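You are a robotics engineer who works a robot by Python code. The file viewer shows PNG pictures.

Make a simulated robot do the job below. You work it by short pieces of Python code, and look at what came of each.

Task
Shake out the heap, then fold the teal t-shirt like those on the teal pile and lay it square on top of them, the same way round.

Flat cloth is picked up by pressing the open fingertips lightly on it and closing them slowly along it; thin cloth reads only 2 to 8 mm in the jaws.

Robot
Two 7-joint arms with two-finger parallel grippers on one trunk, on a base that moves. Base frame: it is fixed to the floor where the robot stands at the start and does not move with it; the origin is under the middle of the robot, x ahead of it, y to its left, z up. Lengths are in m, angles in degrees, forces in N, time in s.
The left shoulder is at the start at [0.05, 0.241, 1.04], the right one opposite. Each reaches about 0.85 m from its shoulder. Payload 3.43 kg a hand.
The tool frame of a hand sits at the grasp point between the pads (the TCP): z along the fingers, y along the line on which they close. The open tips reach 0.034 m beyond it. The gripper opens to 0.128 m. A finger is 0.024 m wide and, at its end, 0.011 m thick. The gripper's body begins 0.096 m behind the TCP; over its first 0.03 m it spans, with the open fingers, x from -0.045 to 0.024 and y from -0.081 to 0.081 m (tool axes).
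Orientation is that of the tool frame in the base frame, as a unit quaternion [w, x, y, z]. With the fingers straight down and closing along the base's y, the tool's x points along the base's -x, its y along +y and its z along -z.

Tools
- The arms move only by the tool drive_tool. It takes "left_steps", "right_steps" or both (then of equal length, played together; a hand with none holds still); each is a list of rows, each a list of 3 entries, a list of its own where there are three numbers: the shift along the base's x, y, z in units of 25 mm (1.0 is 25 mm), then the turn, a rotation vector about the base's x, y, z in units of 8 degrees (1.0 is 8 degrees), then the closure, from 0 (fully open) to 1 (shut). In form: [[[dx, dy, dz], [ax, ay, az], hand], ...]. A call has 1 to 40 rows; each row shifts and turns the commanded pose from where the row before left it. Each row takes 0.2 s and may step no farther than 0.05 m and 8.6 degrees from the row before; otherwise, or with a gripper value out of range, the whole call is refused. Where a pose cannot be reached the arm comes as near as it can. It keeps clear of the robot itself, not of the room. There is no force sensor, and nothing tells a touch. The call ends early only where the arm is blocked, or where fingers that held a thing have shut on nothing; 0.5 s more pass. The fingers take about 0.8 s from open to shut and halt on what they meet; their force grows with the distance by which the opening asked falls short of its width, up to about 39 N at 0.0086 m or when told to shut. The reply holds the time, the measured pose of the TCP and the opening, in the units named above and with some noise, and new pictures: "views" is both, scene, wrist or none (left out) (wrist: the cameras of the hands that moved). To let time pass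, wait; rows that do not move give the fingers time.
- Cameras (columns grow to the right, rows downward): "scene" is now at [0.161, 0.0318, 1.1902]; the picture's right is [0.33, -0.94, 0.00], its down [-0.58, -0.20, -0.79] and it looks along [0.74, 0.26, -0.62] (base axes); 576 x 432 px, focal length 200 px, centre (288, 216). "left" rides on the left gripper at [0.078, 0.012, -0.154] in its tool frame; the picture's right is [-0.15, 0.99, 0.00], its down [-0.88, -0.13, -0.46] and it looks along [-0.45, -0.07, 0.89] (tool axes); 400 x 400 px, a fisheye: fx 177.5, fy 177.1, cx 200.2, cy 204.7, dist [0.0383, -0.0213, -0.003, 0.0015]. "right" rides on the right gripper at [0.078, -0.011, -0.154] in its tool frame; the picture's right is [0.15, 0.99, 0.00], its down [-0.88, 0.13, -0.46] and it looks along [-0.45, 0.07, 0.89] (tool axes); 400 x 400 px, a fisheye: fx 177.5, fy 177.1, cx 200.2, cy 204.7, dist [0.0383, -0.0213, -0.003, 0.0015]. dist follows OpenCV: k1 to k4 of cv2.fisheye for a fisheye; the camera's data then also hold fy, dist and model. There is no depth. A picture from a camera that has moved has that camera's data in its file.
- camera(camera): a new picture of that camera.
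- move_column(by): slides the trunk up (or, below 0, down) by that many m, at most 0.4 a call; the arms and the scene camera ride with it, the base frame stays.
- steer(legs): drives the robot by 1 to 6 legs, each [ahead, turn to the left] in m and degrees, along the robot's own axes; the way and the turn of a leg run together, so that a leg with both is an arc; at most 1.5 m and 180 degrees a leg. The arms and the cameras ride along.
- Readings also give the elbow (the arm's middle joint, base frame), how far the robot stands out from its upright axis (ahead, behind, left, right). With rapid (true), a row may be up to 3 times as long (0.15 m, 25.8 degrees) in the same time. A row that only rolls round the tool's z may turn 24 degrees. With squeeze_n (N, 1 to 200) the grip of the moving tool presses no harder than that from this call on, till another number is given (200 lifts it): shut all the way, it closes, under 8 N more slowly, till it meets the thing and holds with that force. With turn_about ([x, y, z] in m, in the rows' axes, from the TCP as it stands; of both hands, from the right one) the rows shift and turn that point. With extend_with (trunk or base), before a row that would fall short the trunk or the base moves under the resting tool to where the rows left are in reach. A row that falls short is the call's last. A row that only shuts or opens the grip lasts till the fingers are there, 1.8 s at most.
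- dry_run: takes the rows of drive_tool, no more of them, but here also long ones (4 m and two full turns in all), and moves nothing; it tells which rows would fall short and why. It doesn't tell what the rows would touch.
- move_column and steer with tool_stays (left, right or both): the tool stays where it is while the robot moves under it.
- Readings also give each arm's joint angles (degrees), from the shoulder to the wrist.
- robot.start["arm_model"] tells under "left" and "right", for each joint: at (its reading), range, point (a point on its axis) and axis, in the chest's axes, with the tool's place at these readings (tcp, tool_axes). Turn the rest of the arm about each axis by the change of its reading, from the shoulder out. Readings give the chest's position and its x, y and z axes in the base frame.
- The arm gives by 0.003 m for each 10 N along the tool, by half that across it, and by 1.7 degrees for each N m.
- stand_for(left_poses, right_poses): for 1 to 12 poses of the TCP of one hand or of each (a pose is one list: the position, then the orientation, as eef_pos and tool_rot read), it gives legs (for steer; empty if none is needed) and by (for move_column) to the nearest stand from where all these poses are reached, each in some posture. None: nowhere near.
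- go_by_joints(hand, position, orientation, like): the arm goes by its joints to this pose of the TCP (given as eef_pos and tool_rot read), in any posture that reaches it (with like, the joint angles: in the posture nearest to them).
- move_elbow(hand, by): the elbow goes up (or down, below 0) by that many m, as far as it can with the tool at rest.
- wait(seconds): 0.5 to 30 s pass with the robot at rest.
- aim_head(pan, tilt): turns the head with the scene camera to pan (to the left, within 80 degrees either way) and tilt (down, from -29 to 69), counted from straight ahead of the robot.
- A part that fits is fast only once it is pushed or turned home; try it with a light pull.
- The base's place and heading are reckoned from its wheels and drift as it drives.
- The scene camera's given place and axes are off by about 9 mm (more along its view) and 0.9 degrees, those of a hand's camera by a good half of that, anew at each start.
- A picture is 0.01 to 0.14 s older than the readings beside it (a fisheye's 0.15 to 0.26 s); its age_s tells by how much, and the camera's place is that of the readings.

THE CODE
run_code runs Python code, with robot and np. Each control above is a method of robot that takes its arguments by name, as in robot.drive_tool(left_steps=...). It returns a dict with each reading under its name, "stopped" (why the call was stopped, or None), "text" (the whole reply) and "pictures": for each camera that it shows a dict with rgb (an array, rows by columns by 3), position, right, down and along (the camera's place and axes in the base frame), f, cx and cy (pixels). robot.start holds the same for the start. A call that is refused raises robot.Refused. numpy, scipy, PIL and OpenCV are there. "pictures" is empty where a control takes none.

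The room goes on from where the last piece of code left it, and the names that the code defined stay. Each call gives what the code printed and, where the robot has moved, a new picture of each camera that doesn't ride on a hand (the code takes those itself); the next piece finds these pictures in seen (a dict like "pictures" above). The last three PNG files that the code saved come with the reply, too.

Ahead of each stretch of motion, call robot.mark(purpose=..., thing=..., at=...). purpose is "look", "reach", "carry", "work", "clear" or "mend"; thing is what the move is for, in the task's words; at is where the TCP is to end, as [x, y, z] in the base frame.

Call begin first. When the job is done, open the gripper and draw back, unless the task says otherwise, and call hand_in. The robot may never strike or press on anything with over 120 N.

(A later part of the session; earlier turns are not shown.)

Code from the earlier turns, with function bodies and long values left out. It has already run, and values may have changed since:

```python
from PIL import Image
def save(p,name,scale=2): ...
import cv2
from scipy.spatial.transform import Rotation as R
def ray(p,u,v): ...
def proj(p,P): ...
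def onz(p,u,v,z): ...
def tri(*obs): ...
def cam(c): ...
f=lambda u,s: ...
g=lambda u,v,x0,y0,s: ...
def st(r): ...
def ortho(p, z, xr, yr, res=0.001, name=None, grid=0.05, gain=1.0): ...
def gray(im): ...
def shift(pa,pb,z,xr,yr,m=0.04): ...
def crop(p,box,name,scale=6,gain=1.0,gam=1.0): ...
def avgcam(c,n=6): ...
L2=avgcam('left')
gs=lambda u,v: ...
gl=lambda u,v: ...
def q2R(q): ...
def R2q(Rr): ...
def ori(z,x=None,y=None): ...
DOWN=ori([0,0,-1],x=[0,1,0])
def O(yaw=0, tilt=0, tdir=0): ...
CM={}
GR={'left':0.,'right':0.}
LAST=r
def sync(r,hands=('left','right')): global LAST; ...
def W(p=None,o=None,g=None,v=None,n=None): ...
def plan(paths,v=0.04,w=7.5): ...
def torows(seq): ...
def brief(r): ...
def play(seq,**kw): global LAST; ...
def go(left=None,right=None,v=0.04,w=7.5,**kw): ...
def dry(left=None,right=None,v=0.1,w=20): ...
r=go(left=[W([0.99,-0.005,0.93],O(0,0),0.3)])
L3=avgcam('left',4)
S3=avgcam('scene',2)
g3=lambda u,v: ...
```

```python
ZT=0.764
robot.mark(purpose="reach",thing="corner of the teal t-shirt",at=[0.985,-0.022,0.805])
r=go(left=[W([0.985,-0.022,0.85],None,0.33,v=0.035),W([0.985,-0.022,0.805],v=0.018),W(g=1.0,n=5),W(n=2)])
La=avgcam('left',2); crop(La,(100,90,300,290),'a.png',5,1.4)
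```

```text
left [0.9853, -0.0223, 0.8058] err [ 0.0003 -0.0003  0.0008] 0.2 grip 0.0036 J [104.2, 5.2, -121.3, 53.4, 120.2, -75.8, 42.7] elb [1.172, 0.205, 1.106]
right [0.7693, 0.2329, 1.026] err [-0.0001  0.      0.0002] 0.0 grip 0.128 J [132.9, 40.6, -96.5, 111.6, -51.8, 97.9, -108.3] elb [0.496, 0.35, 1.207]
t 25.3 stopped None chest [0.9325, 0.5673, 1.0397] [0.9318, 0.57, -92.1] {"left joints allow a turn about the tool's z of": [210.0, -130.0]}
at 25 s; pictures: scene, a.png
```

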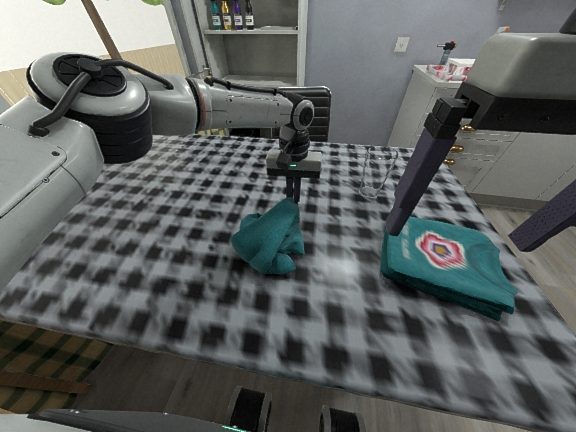

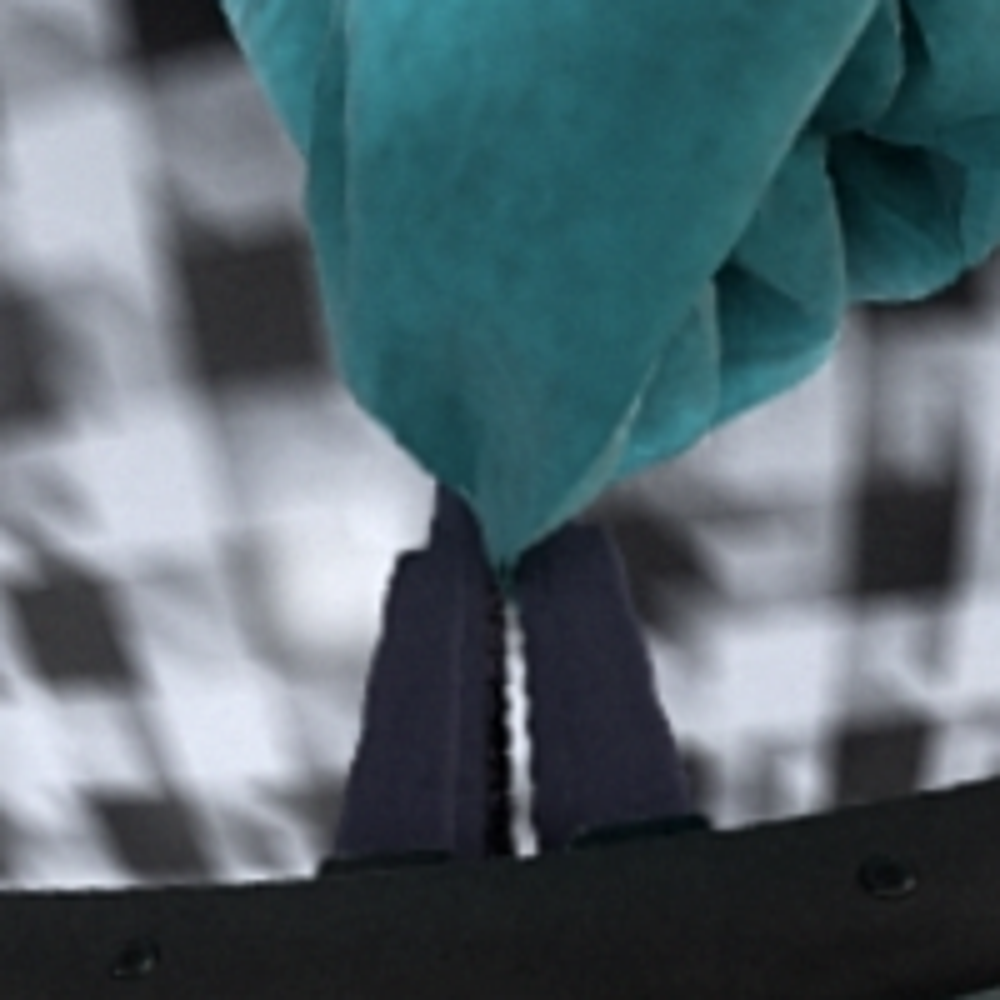

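```python
robot.mark(purpose="work",thing="shake out the heap: lift the teal t-shirt",at=[1.03,0.04,1.47])
r=go(left=[W([1.0,0.02,0.92],O(0,10),v=0.035),W([1.03,0.04,1.28],O(0,50),v=0.045)])
if not r.get('bad'):
    r=robot.move_column(by=0.18); sync(r); brief(r)
    r=robot.aim_head(pan=10,tilt=33)
S4=avgcam('scene',3); save(S4,'a.png',2)
L4=cam('left');R4=cam('right');save(L4,'b.png');save(R4,'c.png')
```

```text
left [1.0302, 0.0395, 1.2803] err [ 0.0002 -0.0005  0.0003] 0.3 grip 0.0036 J [155.5, 20.2, -109.8, 75.9, 106.6, -81.3, 53.3] elb [1.256, 0.376, 1.308]
right [0.7693, 0.2328, 1.0259] err [-0.0001 -0.0001  0.0001] 0.0 grip 0.128 J [132.8, 40.6, -96.5, 111.7, -51.8, 97.8, -108.3] elb [0.496, 0.35, 1.207]
t 28.5 stopped None chest [0.9325, 0.5672, 1.0403] [0.9318, 0.57, -92.1] {"left joints allow a turn about the tool's z of": [220.0, -120.0]}
left [1.0298, 0.0391, 1.4595] err [0. 0. 0.] 0.0 grip 0.0036 J [155.4, 20.1, -109.9, 75.7, 106.7, -81.3, 53.3] elb [1.256, 0.375, 1.488]
right [0.7693, 0.2325, 1.2053] err [0. 0. 0.] 0.0 grip 0.128 J [132.8, 40.6, -96.6, 111.6, -51.8, 97.8, -108.3] elb [0.4969, 0.349, 1.387]
t 31.4 stopped None chest [0.9325, 0.5672, 1.2199] [0.9318, 0.57, -92.1] {}
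at 33 s; pictures: scene, a.png, b.png, c.png
```

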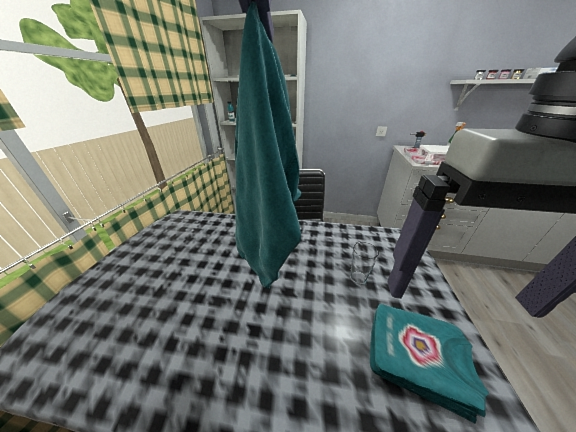

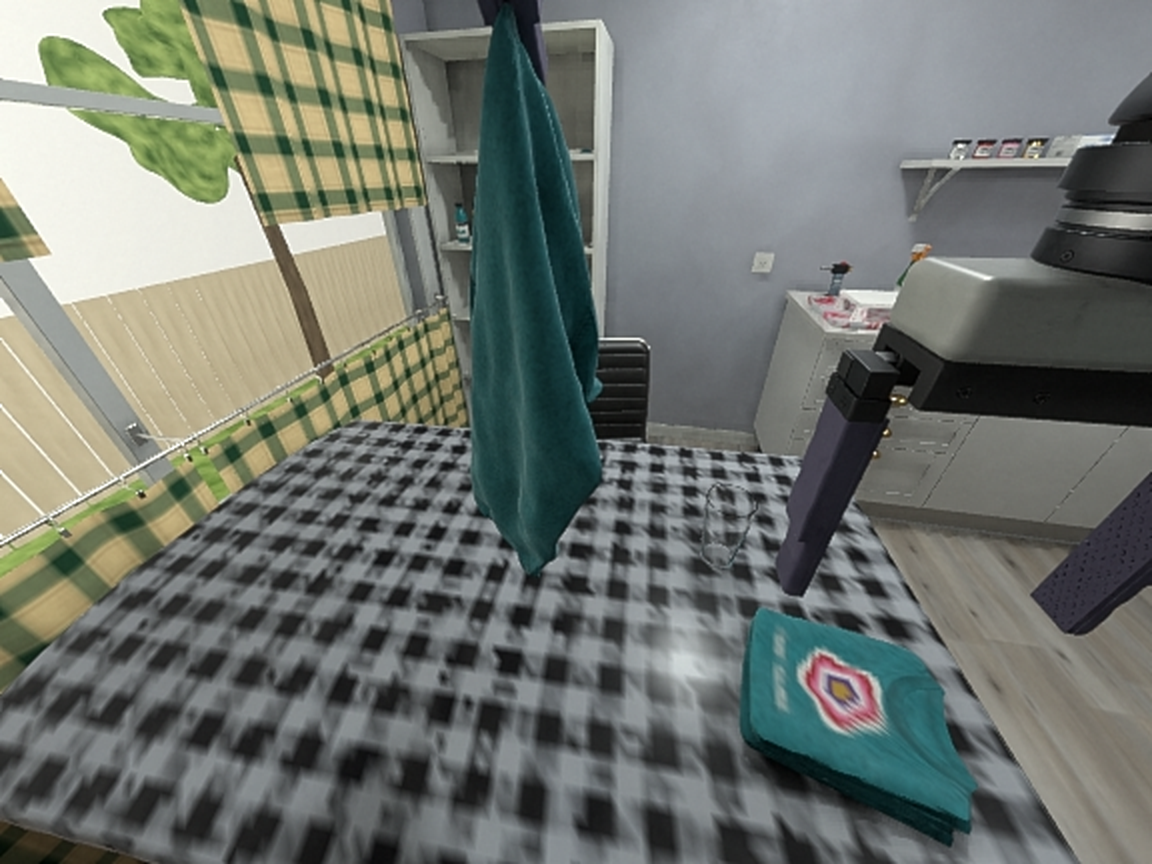

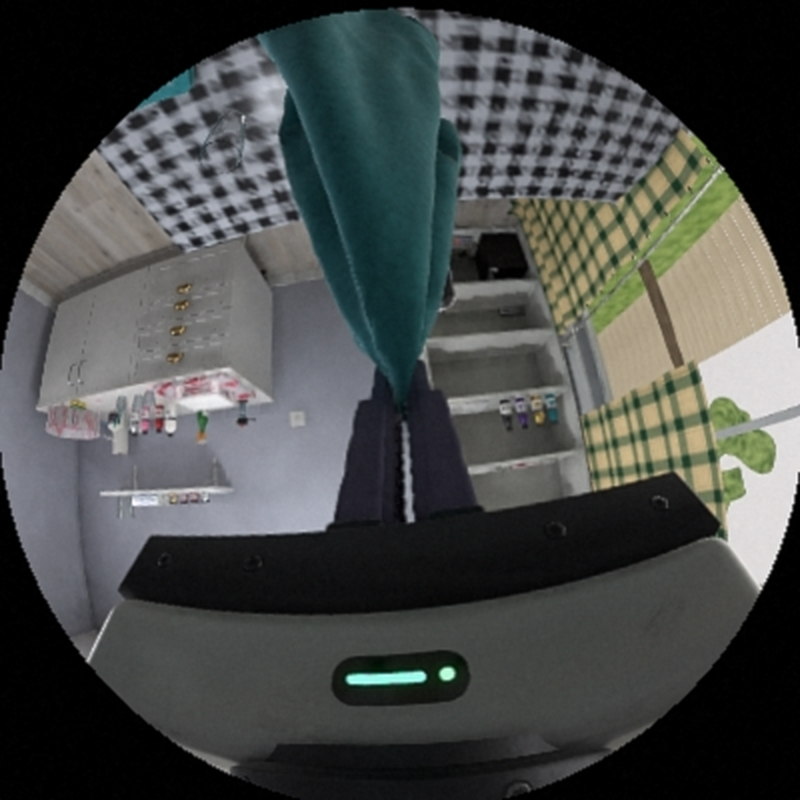

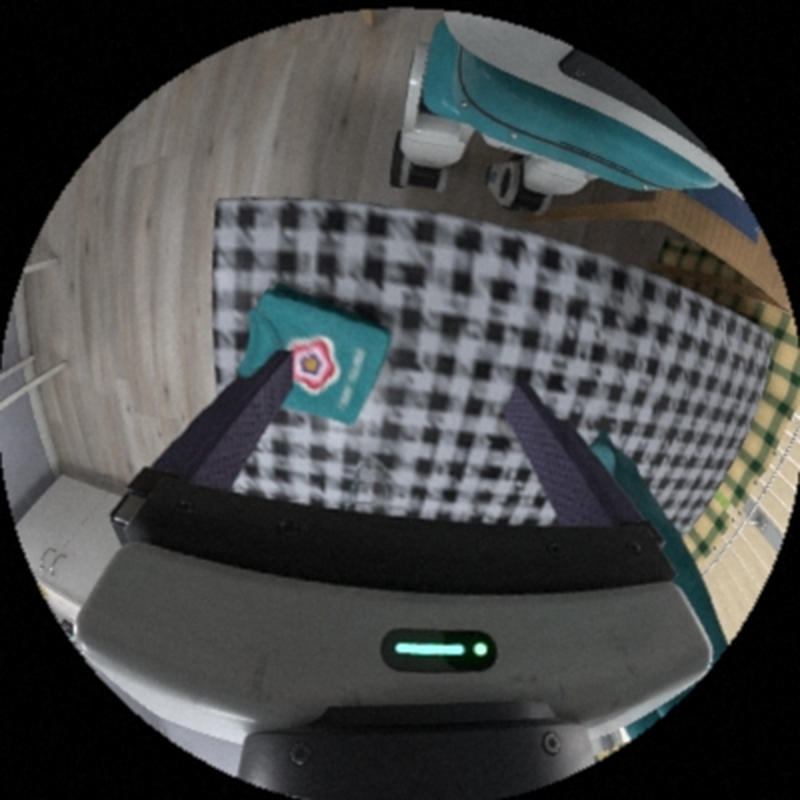

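```python
S4=avgcam('scene',8);R4=avgcam('right',4);L4=avgcam('left',4)
print('tip',tri((S4,f(531,2),f(573,2)),(R4,f(603,2),f(433,2))))
crop(S4,(200,0,340,150),'a.png',7,1.8,0.8)
crop(S4,(200,150,340,300),'b.png',7,1.8,0.8)
crop(L4,(110,0,260,220),'c.png',5,1.8,0.8)
```

```text
tip (array([1.0271664 , 0.13886154, 1.03080171]), [0.0005, 0.0005])
at 33 s; pictures: a.png, b.png, c.png
```

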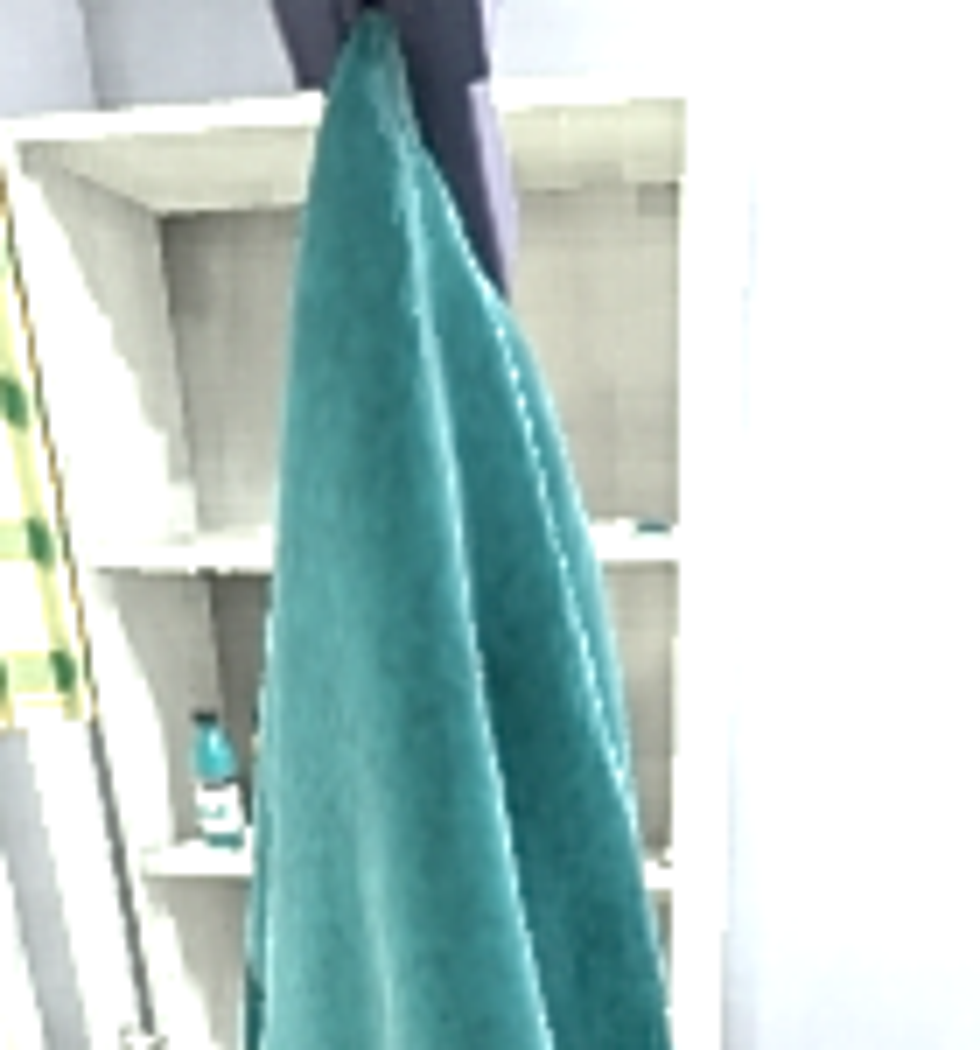

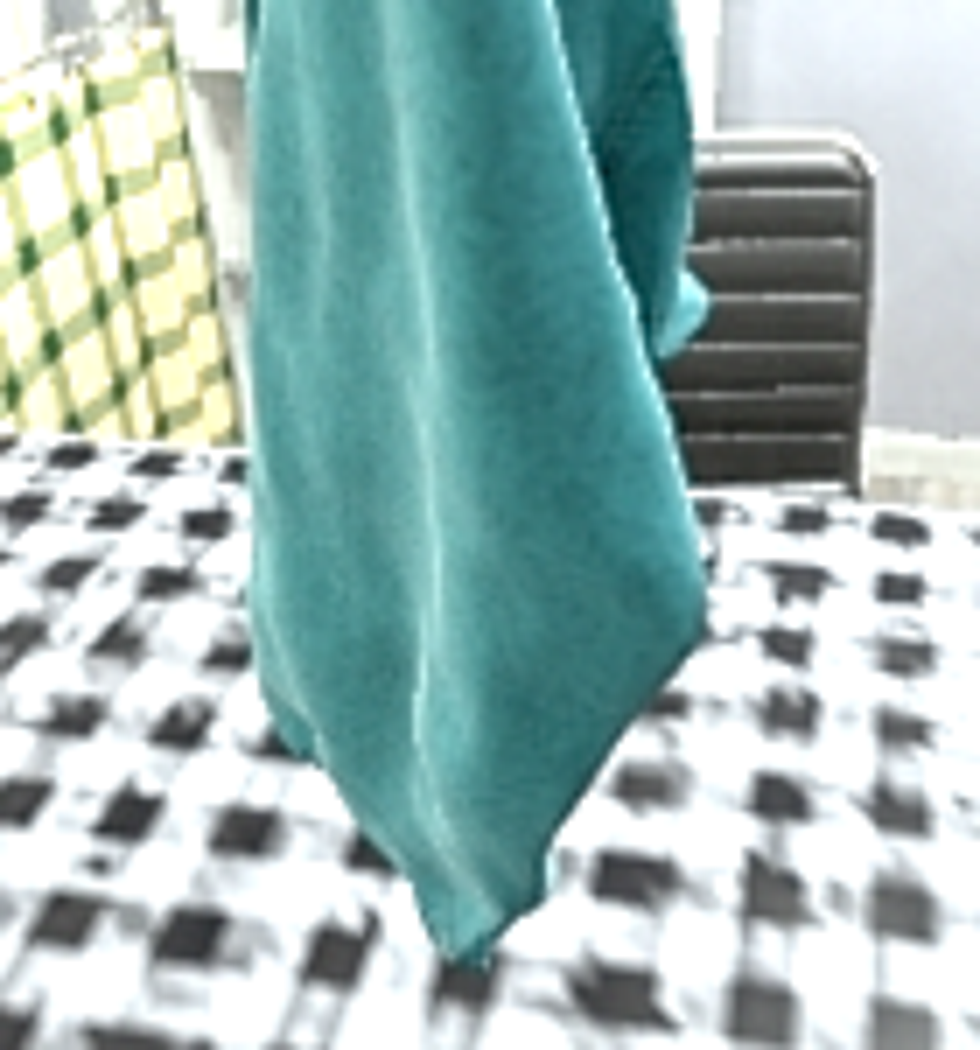

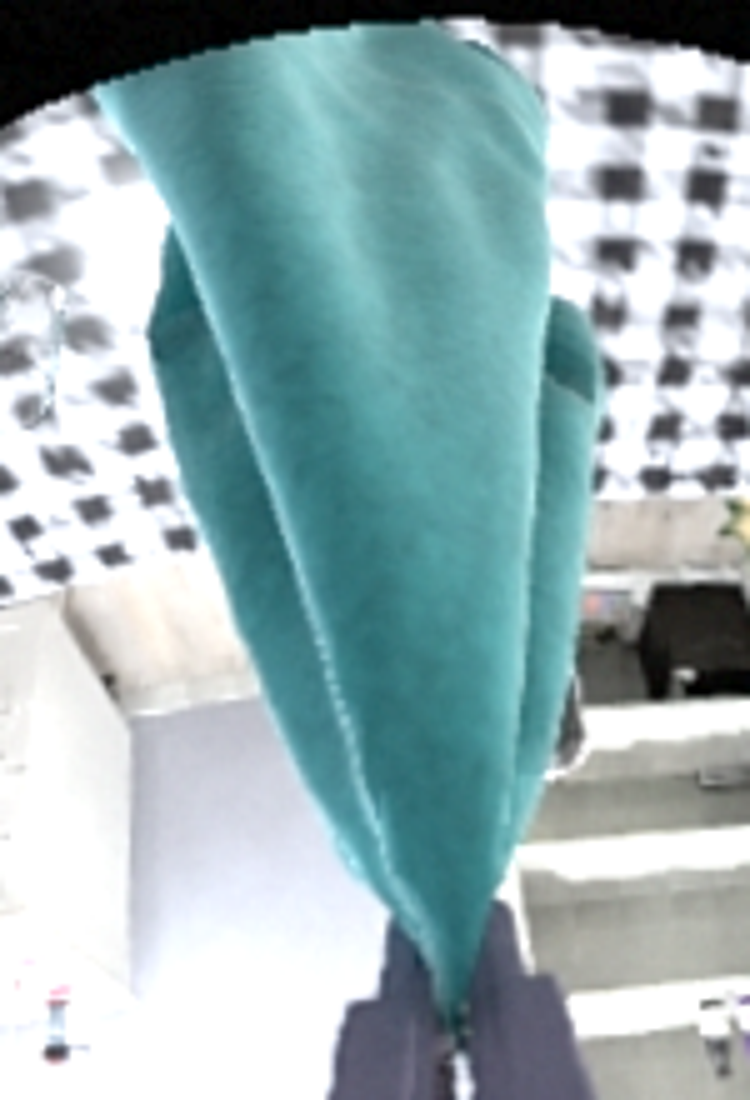

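```python
def draw(p,pts,box,name,scale=5,gain=1.0,gam=1.0):
    a=np.clip(((p['rgb']/255.)**gam)*gain,0,1)
    im=Image.fromarray((a*255).astype(np.uint8)).crop(box); im=np.array(im.resize((im.width*scale,im.height*scale),Image.BICUBIC))
    for lab,P in pts:
        u,v=proj(p,P); c=(int((u-box[0]+0.5)*scale),int((v-box[1]+0.5)*scale))
        cv2.circle(im,c,3,(255,0,0),-1); cv2.putText(im,str(lab),(c[0]+5,c[1]),0,0.45,(255,255,0),1)
    Image.fromarray(im).save(name)
pts=[('%.2f'%z,[1.03,0.04,z]) for z in np.arange(0.8,1.45,0.05)]
draw(R4,pts,(240,170,400,380),'a.png',5,1.6,0.8)
draw(S4,pts,(180,0,380,330),'b.png',3,1.4,0.8)
dry(right=[W([0.76,0.10,1.15],O(90,80,90))]);
```

```text
right hand would fall short: row 4, 5, 6 (row 4: joint 7 at its end (1 is at the shoulder); short by 0.006 m and 5.0 degrees; another posture of the arm reaches the last pose; with extend_with the robot looks for a place from which the rows are in reach)
at 33 s; pictures: scene, a.png, b.png
```

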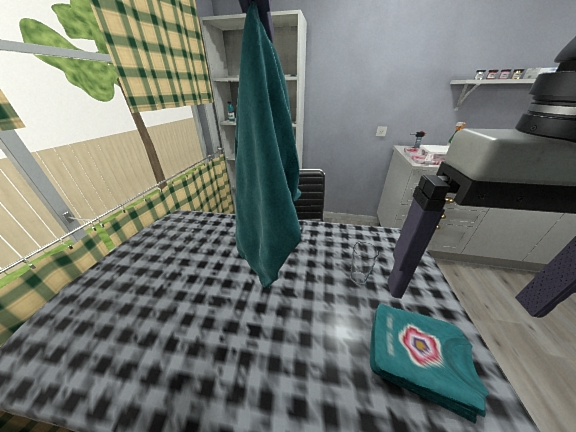

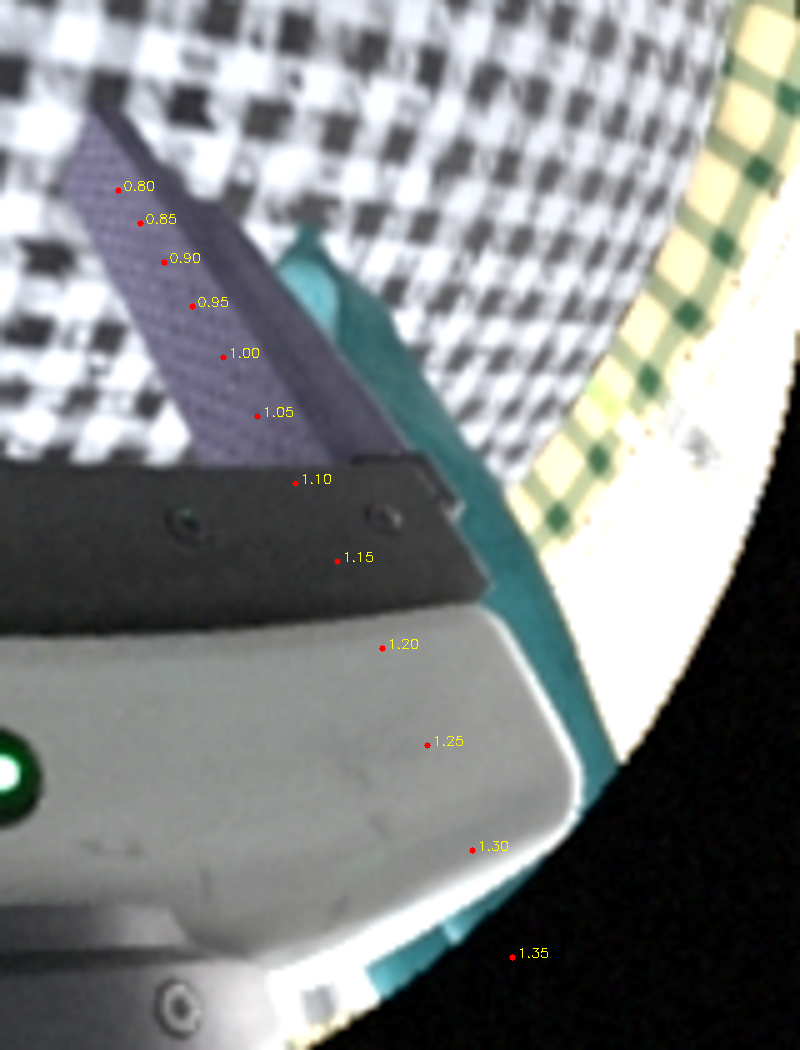

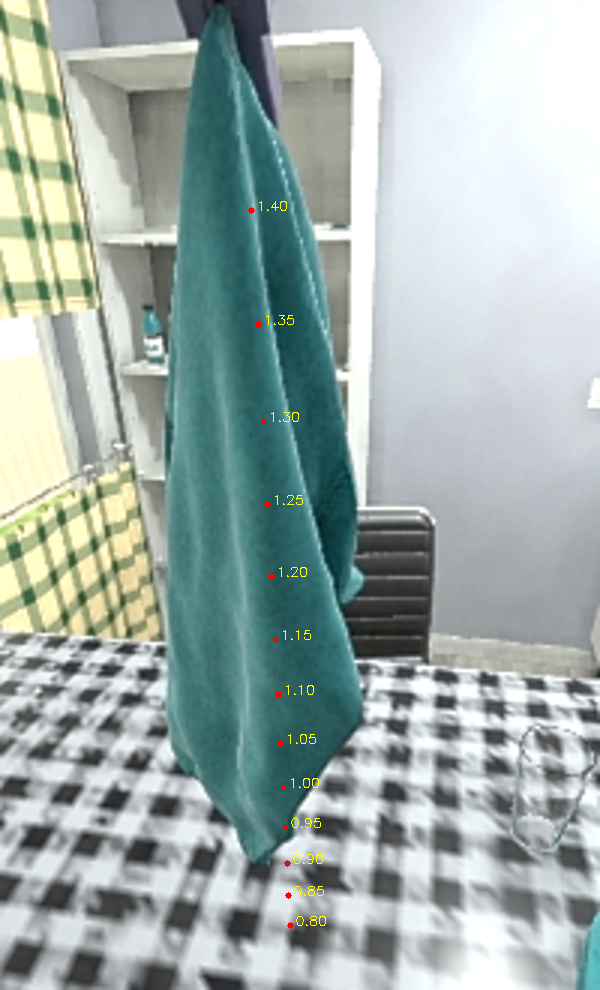

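```python
AM=robot.start['arm_model']
def fk(h,q,chest=None):
    m=AM[h]; Rm=np.eye(3); t=np.zeros(3); axes=[];pts=[]
    for i in range(7):
        a=np.array(m['axis'][i],float); a/=np.linalg.norm(a); p=np.array(m['point'][i])
        axes.append(Rm@a); pts.append(Rm@p+t)
        Ri=R.from_rotvec(a*np.radians(q[i]-m['at'][i])).as_matrix()
        t=t+Rm@(p-Ri@p); Rm=Rm@Ri
    P=Rm@np.array(m['tcp'])+t; A=Rm@np.array(m['tool_axes']).T
    C=np.array(LAST['chest axes']).T if chest is None else chest[1]; c=np.array(LAST['chest position']) if chest is None else chest[0]
    return C@P+c,C@A,[C@a for a in axes],[C@p+c for p in pts]
print(fk('left',LAST['left_joint angles'])[0],LAST['left_eef_pos'])
for nm,o in [('below45',O(45,80,45)),('below60',O(60,80,60)),('side',O(0,80,68)),('top',O(-112,80,68)),('top90',O(-90,80,90))]:
    print(nm,end=' '); dry(right=[W([0.78,0.14,1.15],o)])
```

```text
[1.03003124 0.03883272 1.45944271] [1.0298, 0.0391, 1.4595]
below45 right hand would fall short: row 4, 5 (row 4: joint 4 at its end (1 is at the shoulder); short by 0.019 m and 16.0 degrees; another posture of the arm reaches the last pose; with extend_with the robot looks for a place from which the rows are in reach)
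below60 right hand would fall short: row 5 (row 5: joint 7 at its end (1 is at the shoulder); short by 0.02 m and 18.0 degrees; another posture of the arm reaches the last pose; with extend_with the robot looks for a place from which the rows are in reach)
side every row is in reach
top every row is in reach
top90 every row is in reach
at 33 s; pictures: scene
```

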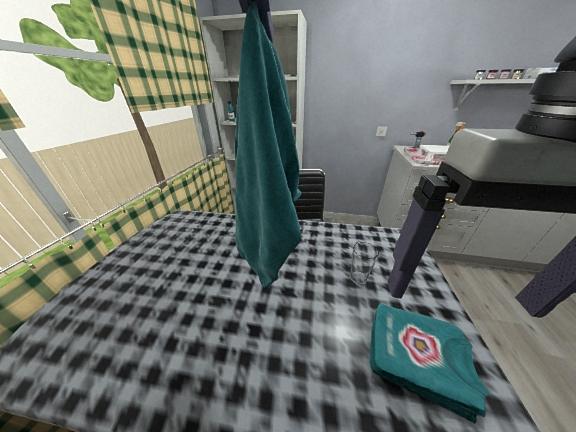

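```python
robot.mark(purpose="reach",thing="second corner of the teal t-shirt",at=[0.82,0.05,1.14])
r=go(right=[W([0.82,0.05,1.14],O(-90,80,90),0.3)],w=8.3)
R5=avgcam('right',6);S5=avgcam('scene',6)
def up(p,name,scale=2,gain=1.3,gam=0.85,rot=0):
    a=np.clip(((p['rgb']/255.)**gam)*gain,0,1); im=Image.fromarray((a*255).astype(np.uint8)); im=im.resize((im.width*scale,im.height*scale),Image.BICUBIC).rotate(rot); im.save(name)
up(R5,'a.png',3)
```

```text
left [1.0297, 0.0393, 1.4601] err [-0.0001  0.0002  0.0006] 0.0 grip 0.0036 J [155.4, 20.0, -109.8, 75.6, 106.7, -81.4, 53.2] elb [1.255, 0.375, 1.488]
right [0.8197, 0.0503, 1.1401] err [-0.0003  0.0003  0.0001] 0.2 grip 0.089 J [90.3, 49.8, -97.4, 81.6, -6.3, 59.8, -92.6] elb [0.458, 0.319, 1.218]
t 36.2 stopped None chest [0.9326, 0.5673, 1.2196] [0.9318, 0.57, -92.1] {"right joints allow a turn about the tool's z of": [290.0, -100.0]}
at 36 s; pictures: scene, a.png
```

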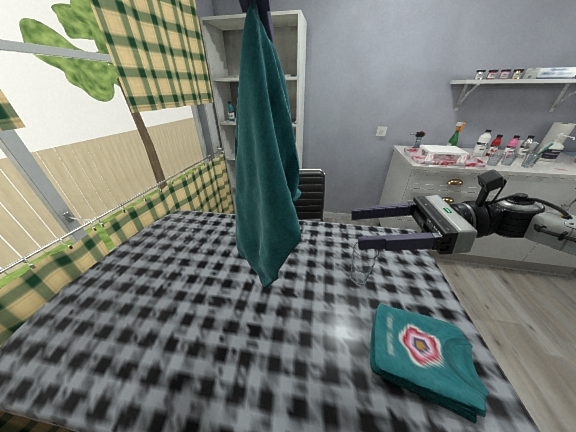

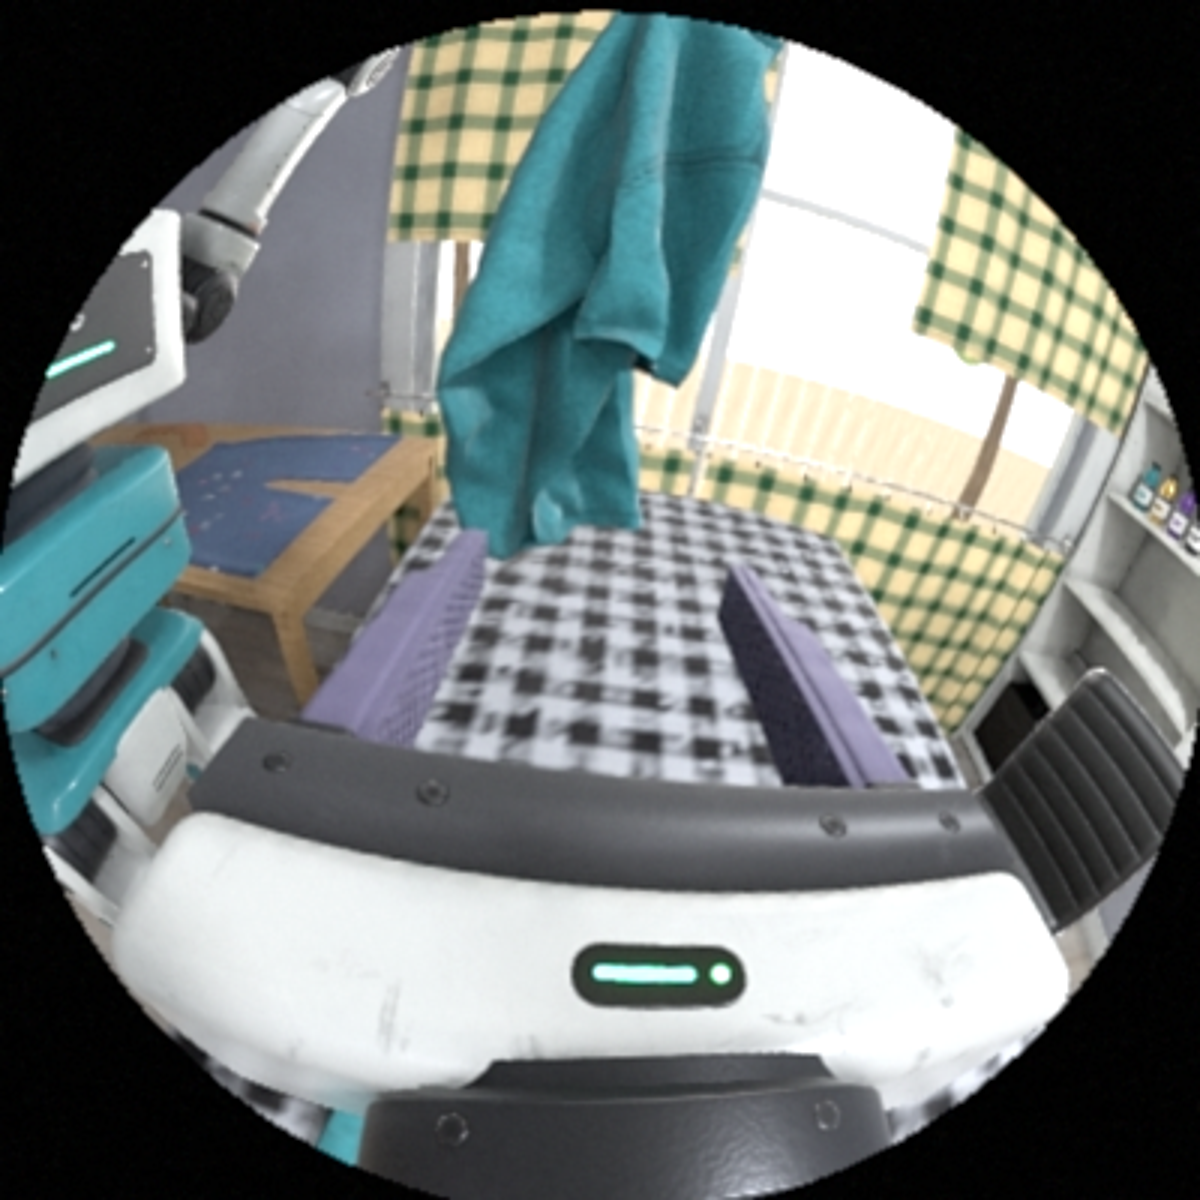

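```python
def virt(p,target,fov=60,size=900,upv=(0,0,1),name=None,gain=1.4,gam=0.85,pts=None):
    o=np.array(p['position']); al=np.array(target)-o; al/=np.linalg.norm(al)
    rt=np.cross(al,upv); rt/=np.linalg.norm(rt); dn=np.cross(al,rt); ff=size/2/np.tan(np.radians(fov/2))
    U,V=np.meshgrid(np.arange(size),np.arange(size))
    D=al+((U-size/2)/ff)[...,None]*rt+((V-size/2)/ff)[...,None]*dn
    uv=proj(p,o+D).astype(np.float32); im=cv2.remap(p['rgb'],uv[...,0],uv[...,1],cv2.INTER_CUBIC)
    im=(np.clip(((im/255.)**gam)*gain,0,1)*255).astype(np.uint8)
    q=dict(position=o,right=rt,down=dn,along=al,f=ff,cx=size/2,cy=size/2,rgb=im)
    if name:
        im2=im.copy()
        for lab,P in (pts or []):
            u,v=proj(q,P); c=(int(u),int(v)); cv2.circle(im2,c,3,(255,0,0),-1); cv2.putText(im2,str(lab),(c[0]+5,c[1]),0,0.45,(255,255,0),1)
        Image.fromarray(im2).save(name)
    return q
L5=avgcam('left',6)
VR=virt(R5,[1.03,0.05,1.23],75,1000,name='a.png')
VS=virt(S5,[1.03,0.05,1.23],75,1000,name='b.png',gain=1.9)
VL=virt(L5,[1.03,0.04,1.30],90,1000,name='c.png',gain=2.0)
```

```text
at 36 s; pictures: a.png, b.png, c.png
```

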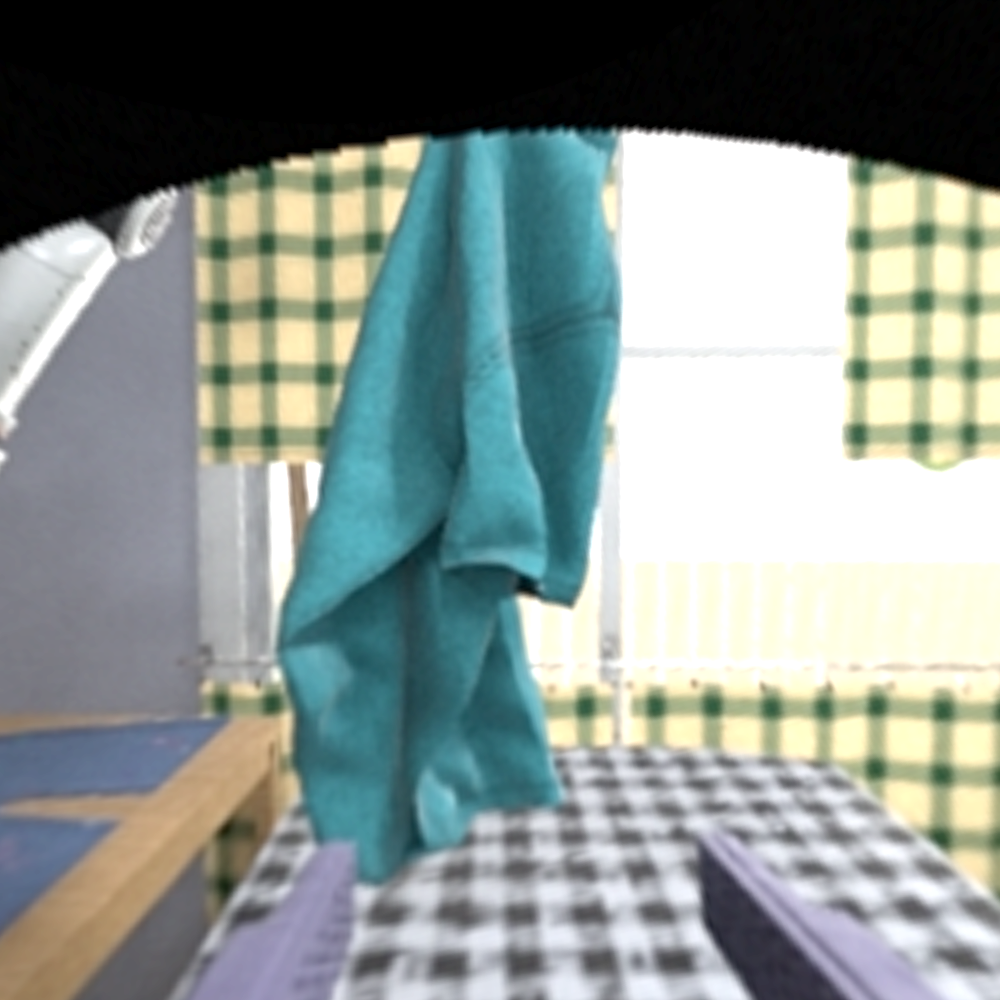

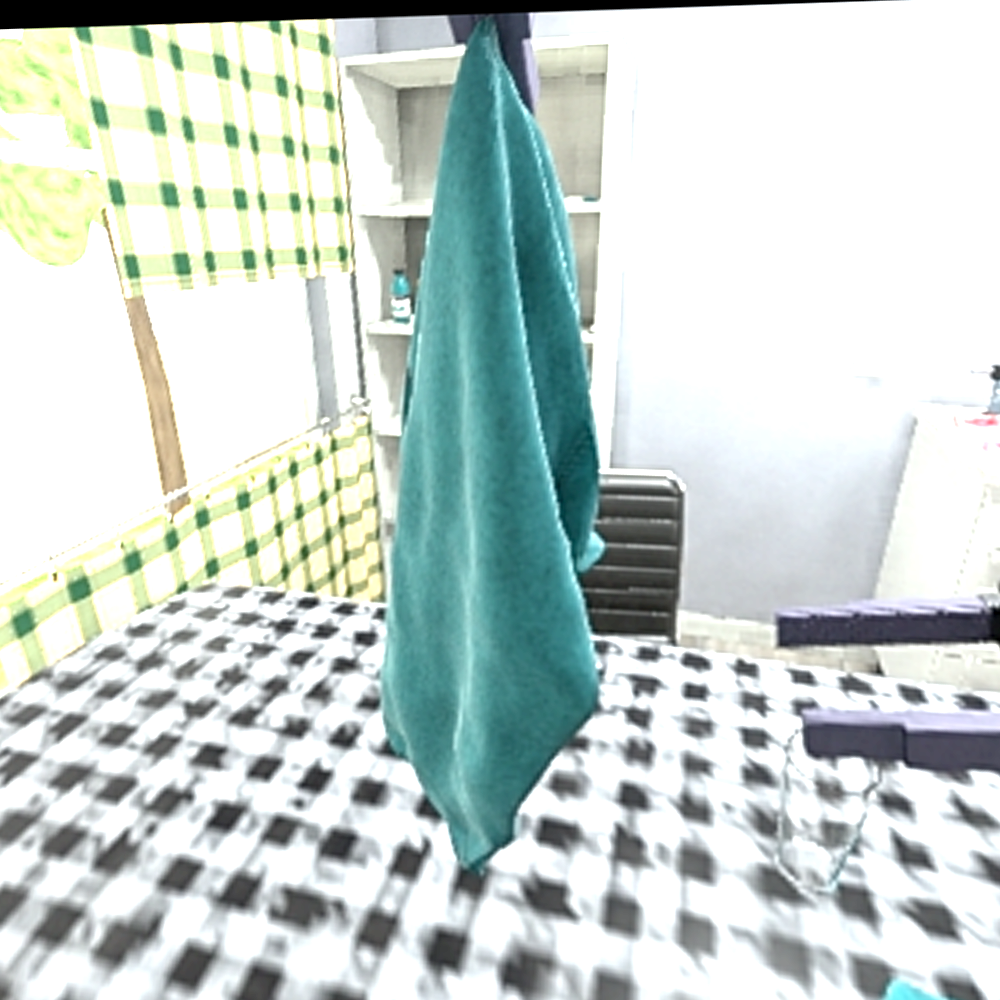

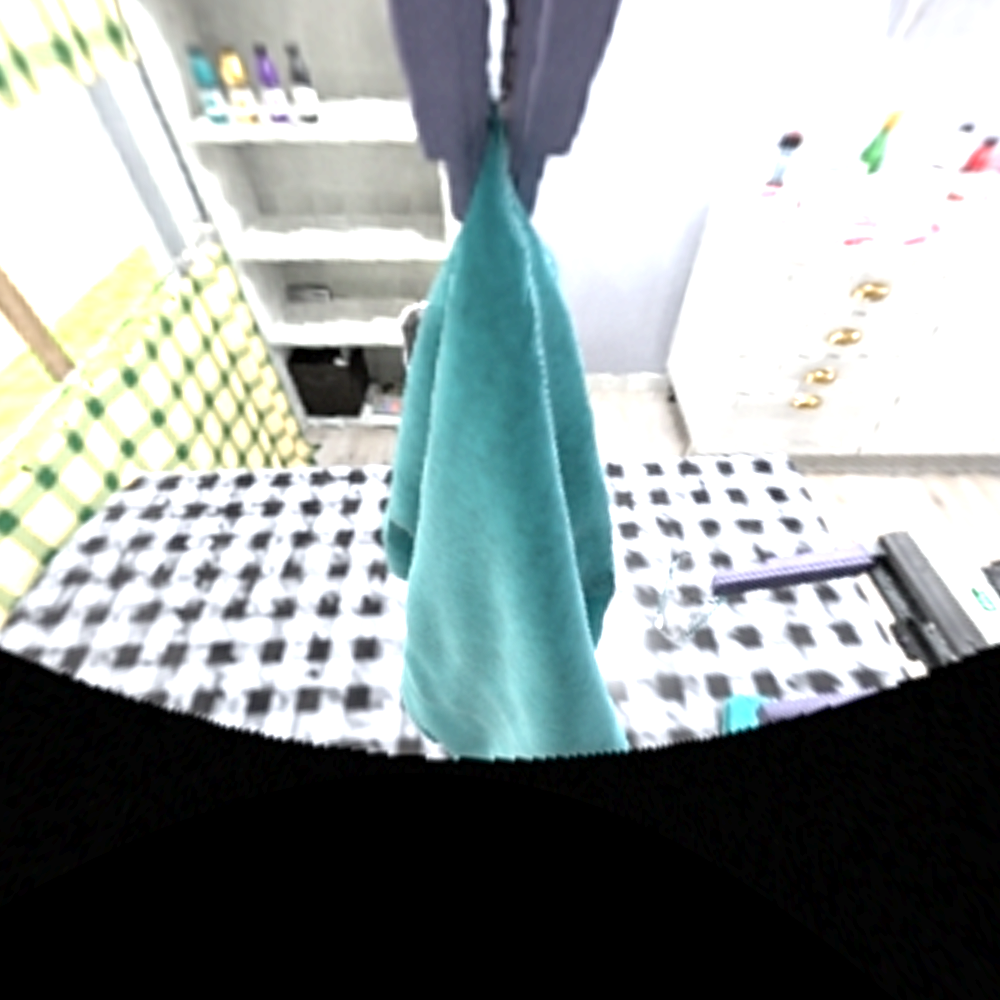

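```python
def pose(p,o): return [float(x) for x in p]+[float(x) for x in R2q(o)]
def sf(left=None,right=None):
    kw={}
    if left: kw['left_poses']=[pose(*a) for a in left]
    if right: kw['right_poses']=[pose(*a) for a in right]
    try:
        r=robot.stand_for(**kw); return r['text'].replace('\n',' | ')
    except robot.Refused as e: return 'refused '+str(e)
for p in [(1.27,0.22),(1.25,0.15),(1.2,0.2),(1.15,0.3)]:
    for t in [0,20,35,50]:
        print(p,t,sf(right=[([p[0],p[1],0.80],O(0,t,70))]))
```

```text
(1.27, 0.22) 0 legs: [[-0.075, 0.0], [0.0, 60.0]] | by: -0.1
(1.27, 0.22) 20 legs: [[0.0, 30.0]] | by: -0.1
(1.27, 0.22) 35 legs: [[0.0, 15.0]] | by: -0.1
(1.27, 0.22) 50 legs: [[0.0, 15.0]] | by: -0.1
(1.25, 0.15) 0 legs: [[-0.075, 0.0], [0.0, 60.0]] | by: -0.1
(1.25, 0.15) 20 legs: [[0.0, 30.0]] | by: -0.2
(1.25, 0.15) 35 legs: [[0.0, 30.0]] | by: 0.0
(1.25, 0.15) 50 legs: [[0.0, 15.0]] | by: -0.1
(1.2, 0.2) 0 legs: [[0.0, 30.0]] | by: -0.2
(1.2, 0.2) 20 legs: [[0.0, 15.0]] | by: -0.1
(1.2, 0.2) 35 legs: [[0.0, 15.0]] | by: 0.0
(1.2, 0.2) 50 legs: [] | by: -0.1
(1.15, 0.3) 0 legs: [[0.0, 15.0]] | by: -0.1
(1.15, 0.3) 20 legs: [] | by: 0.0
(1.15, 0.3) 35 legs: [] | by: 0.0
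(1.15, 0.3) 50 legs: [] | by: 0.0
at 36 s; pictures: scene
```

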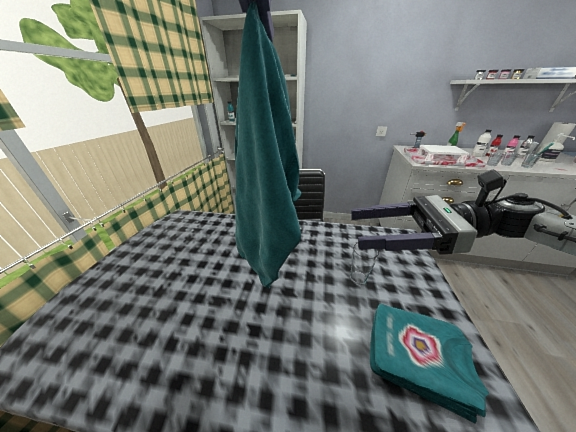

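```python
lp=[W([1.04,0.09,1.42],O(-90,50,-90))]; rp=[W([0.80,0.06,1.27],O(-90,85,90),0.5)]
d=dry(left=lp,right=rp)
if 'every row' in d['text']:
    robot.mark(purpose="reach",thing="shoulder of the teal t-shirt",at=[0.80,0.06,1.27])
    r=go(left=lp,right=rp,w=7)
    robot.wait(seconds=1.0)
    R6=avgcam('right',6);S6=avgcam('scene',6);L6=avgcam('left',4)
    VR=virt(R6,[1.02,0.09,1.25],75,1000,name='a.png')
    VS=virt(S6,[1.02,0.09,1.25],75,1000,name='b.png',gain=1.9)
    up(L6,'c.png',2)
```

```text
every row is in reach
left [1.0407, 0.0903, 1.4206] err [0.0007 0.0003 0.0006] 0.5 grip 0.0036 J [126.3, 35.8, -82.1, 59.5, 144.2, -95.2, -41.0] elb [1.329, 0.292, 1.378]
right [0.7997, 0.0612, 1.2705] err [-0.0003  0.0012  0.0005] 0.3 grip 0.063 J [100.9, 53.1, -93.4, 82.2, -3.0, 63.6, -80.8] elb [0.447, 0.336, 1.257]
t 39.5 stopped None chest [0.9325, 0.5672, 1.2204] [0.9318, 0.57, -92.1] {"left joints allow a turn about the tool's z of": [140.0, -220.0], "right joints allow a turn about the tool's z of": [280.0, -120.0]}
at 41 s; pictures: scene, a.png, b.png, c.png
```

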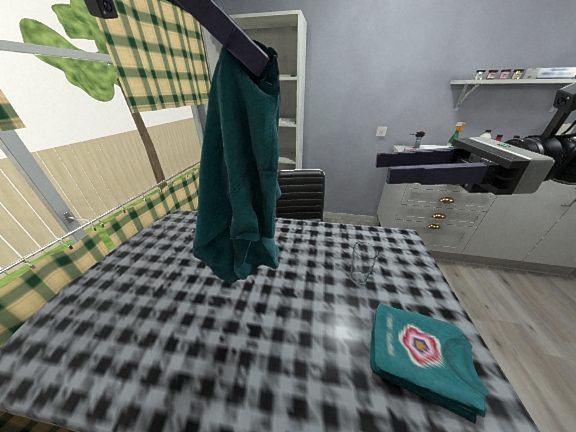

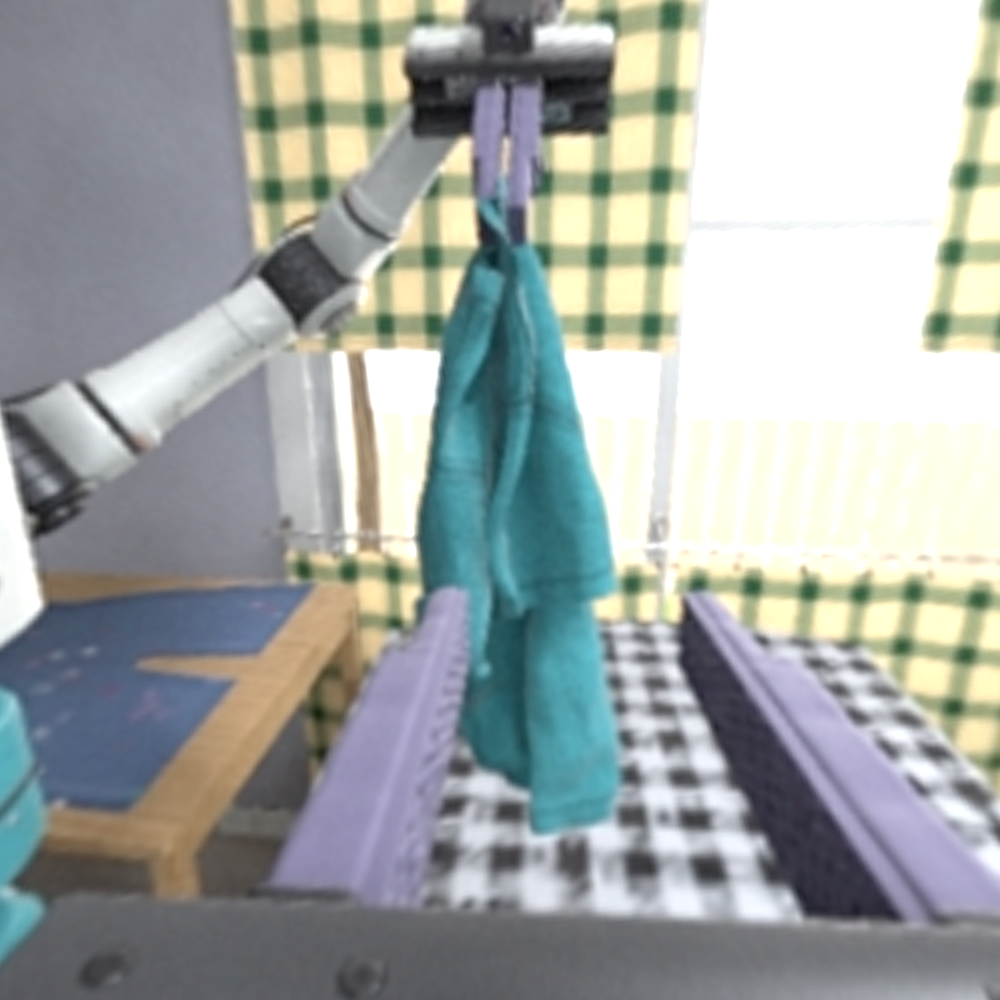

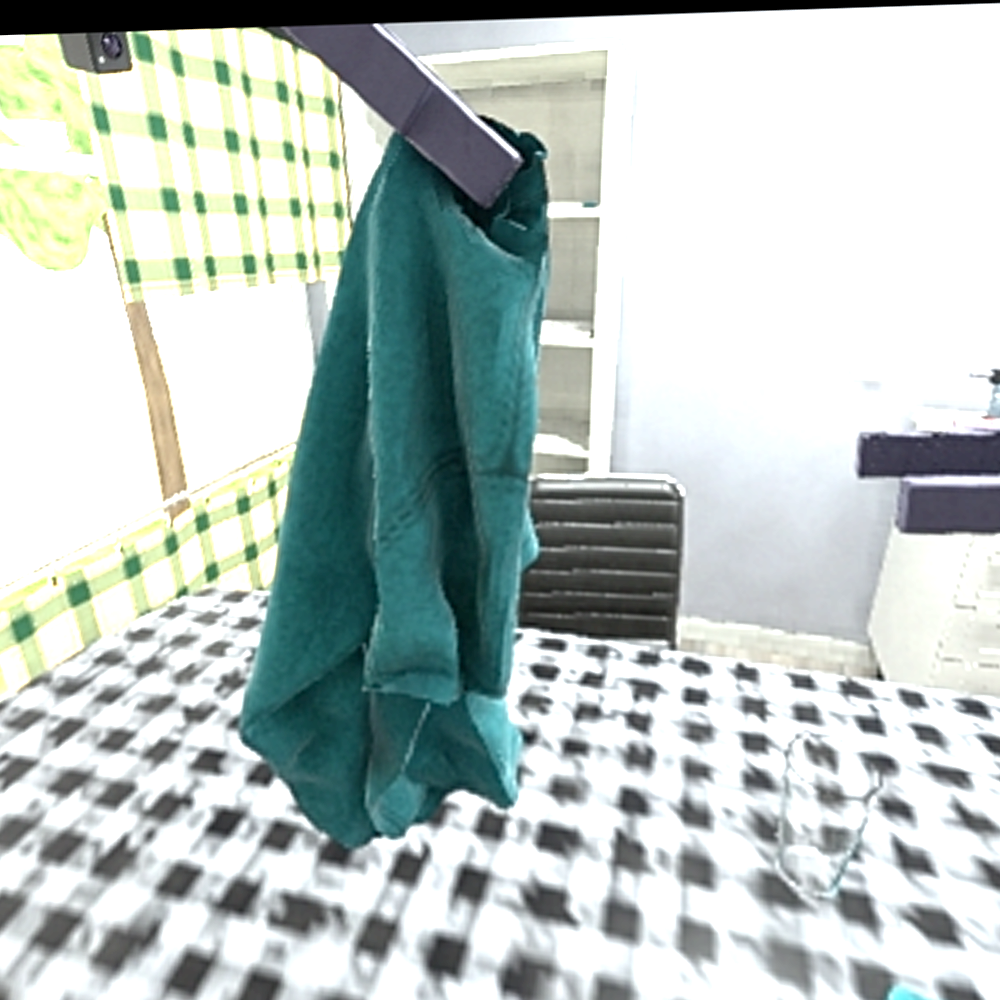

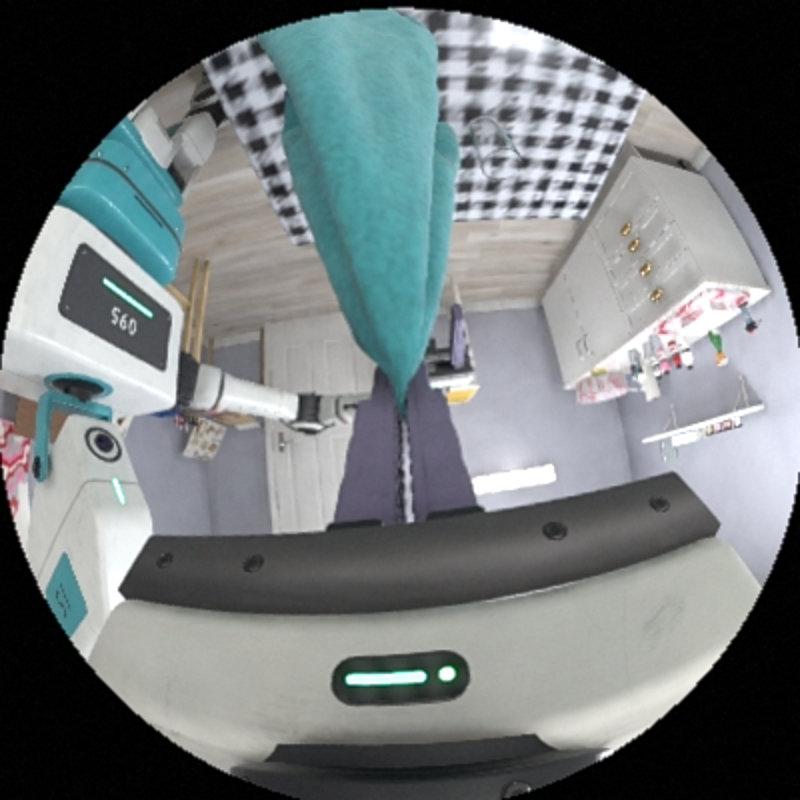

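```python
print('near shoulder',tri((VR,465,467),(VS,518,476)))
print('near cuff',tri((VR,485,668),(VS,503,696)))
print('far cuff',tri((VR,517,607),(VS,534,556)))
print('collar',tri((VR,497,280),(VS,535,265)))
for x in [0.98,1.0,1.02]:
    o,d=ray(VR,524,400); P=o+d*(x-o[0])/d[0]; print(x,P.round(3),proj(VS,P).round())
VR2=virt(R6,[1.0,0.09,1.29],42,1000,name='a.png',gain=1.6,gam=1.1)
VS2=virt(S6,[1.0,0.09,1.29],45,1000,name='b.png',gain=2.6,gam=1.0)
```

```text
near shoulder (array([1.0064576 , 0.1091823 , 1.27224375]), [0.0008, 0.0008])
near cuff (array([1.01670728, 0.10114208, 1.13665327]), [0.0035, 0.0035])
far cuff (array([1.00033185, 0.0755112 , 1.20146084]), [0.0101, 0.0101])
collar (array([1.00337742, 0.09089687, 1.36920399]), [0.0026, 0.0026])
0.98 [0.98  0.076 1.314] [585. 377.]
1.0 [1.    0.076 1.311] [545. 380.]
1.02 [1.02  0.077 1.309] [506. 384.]
at 41 s; pictures: a.png, b.png
```

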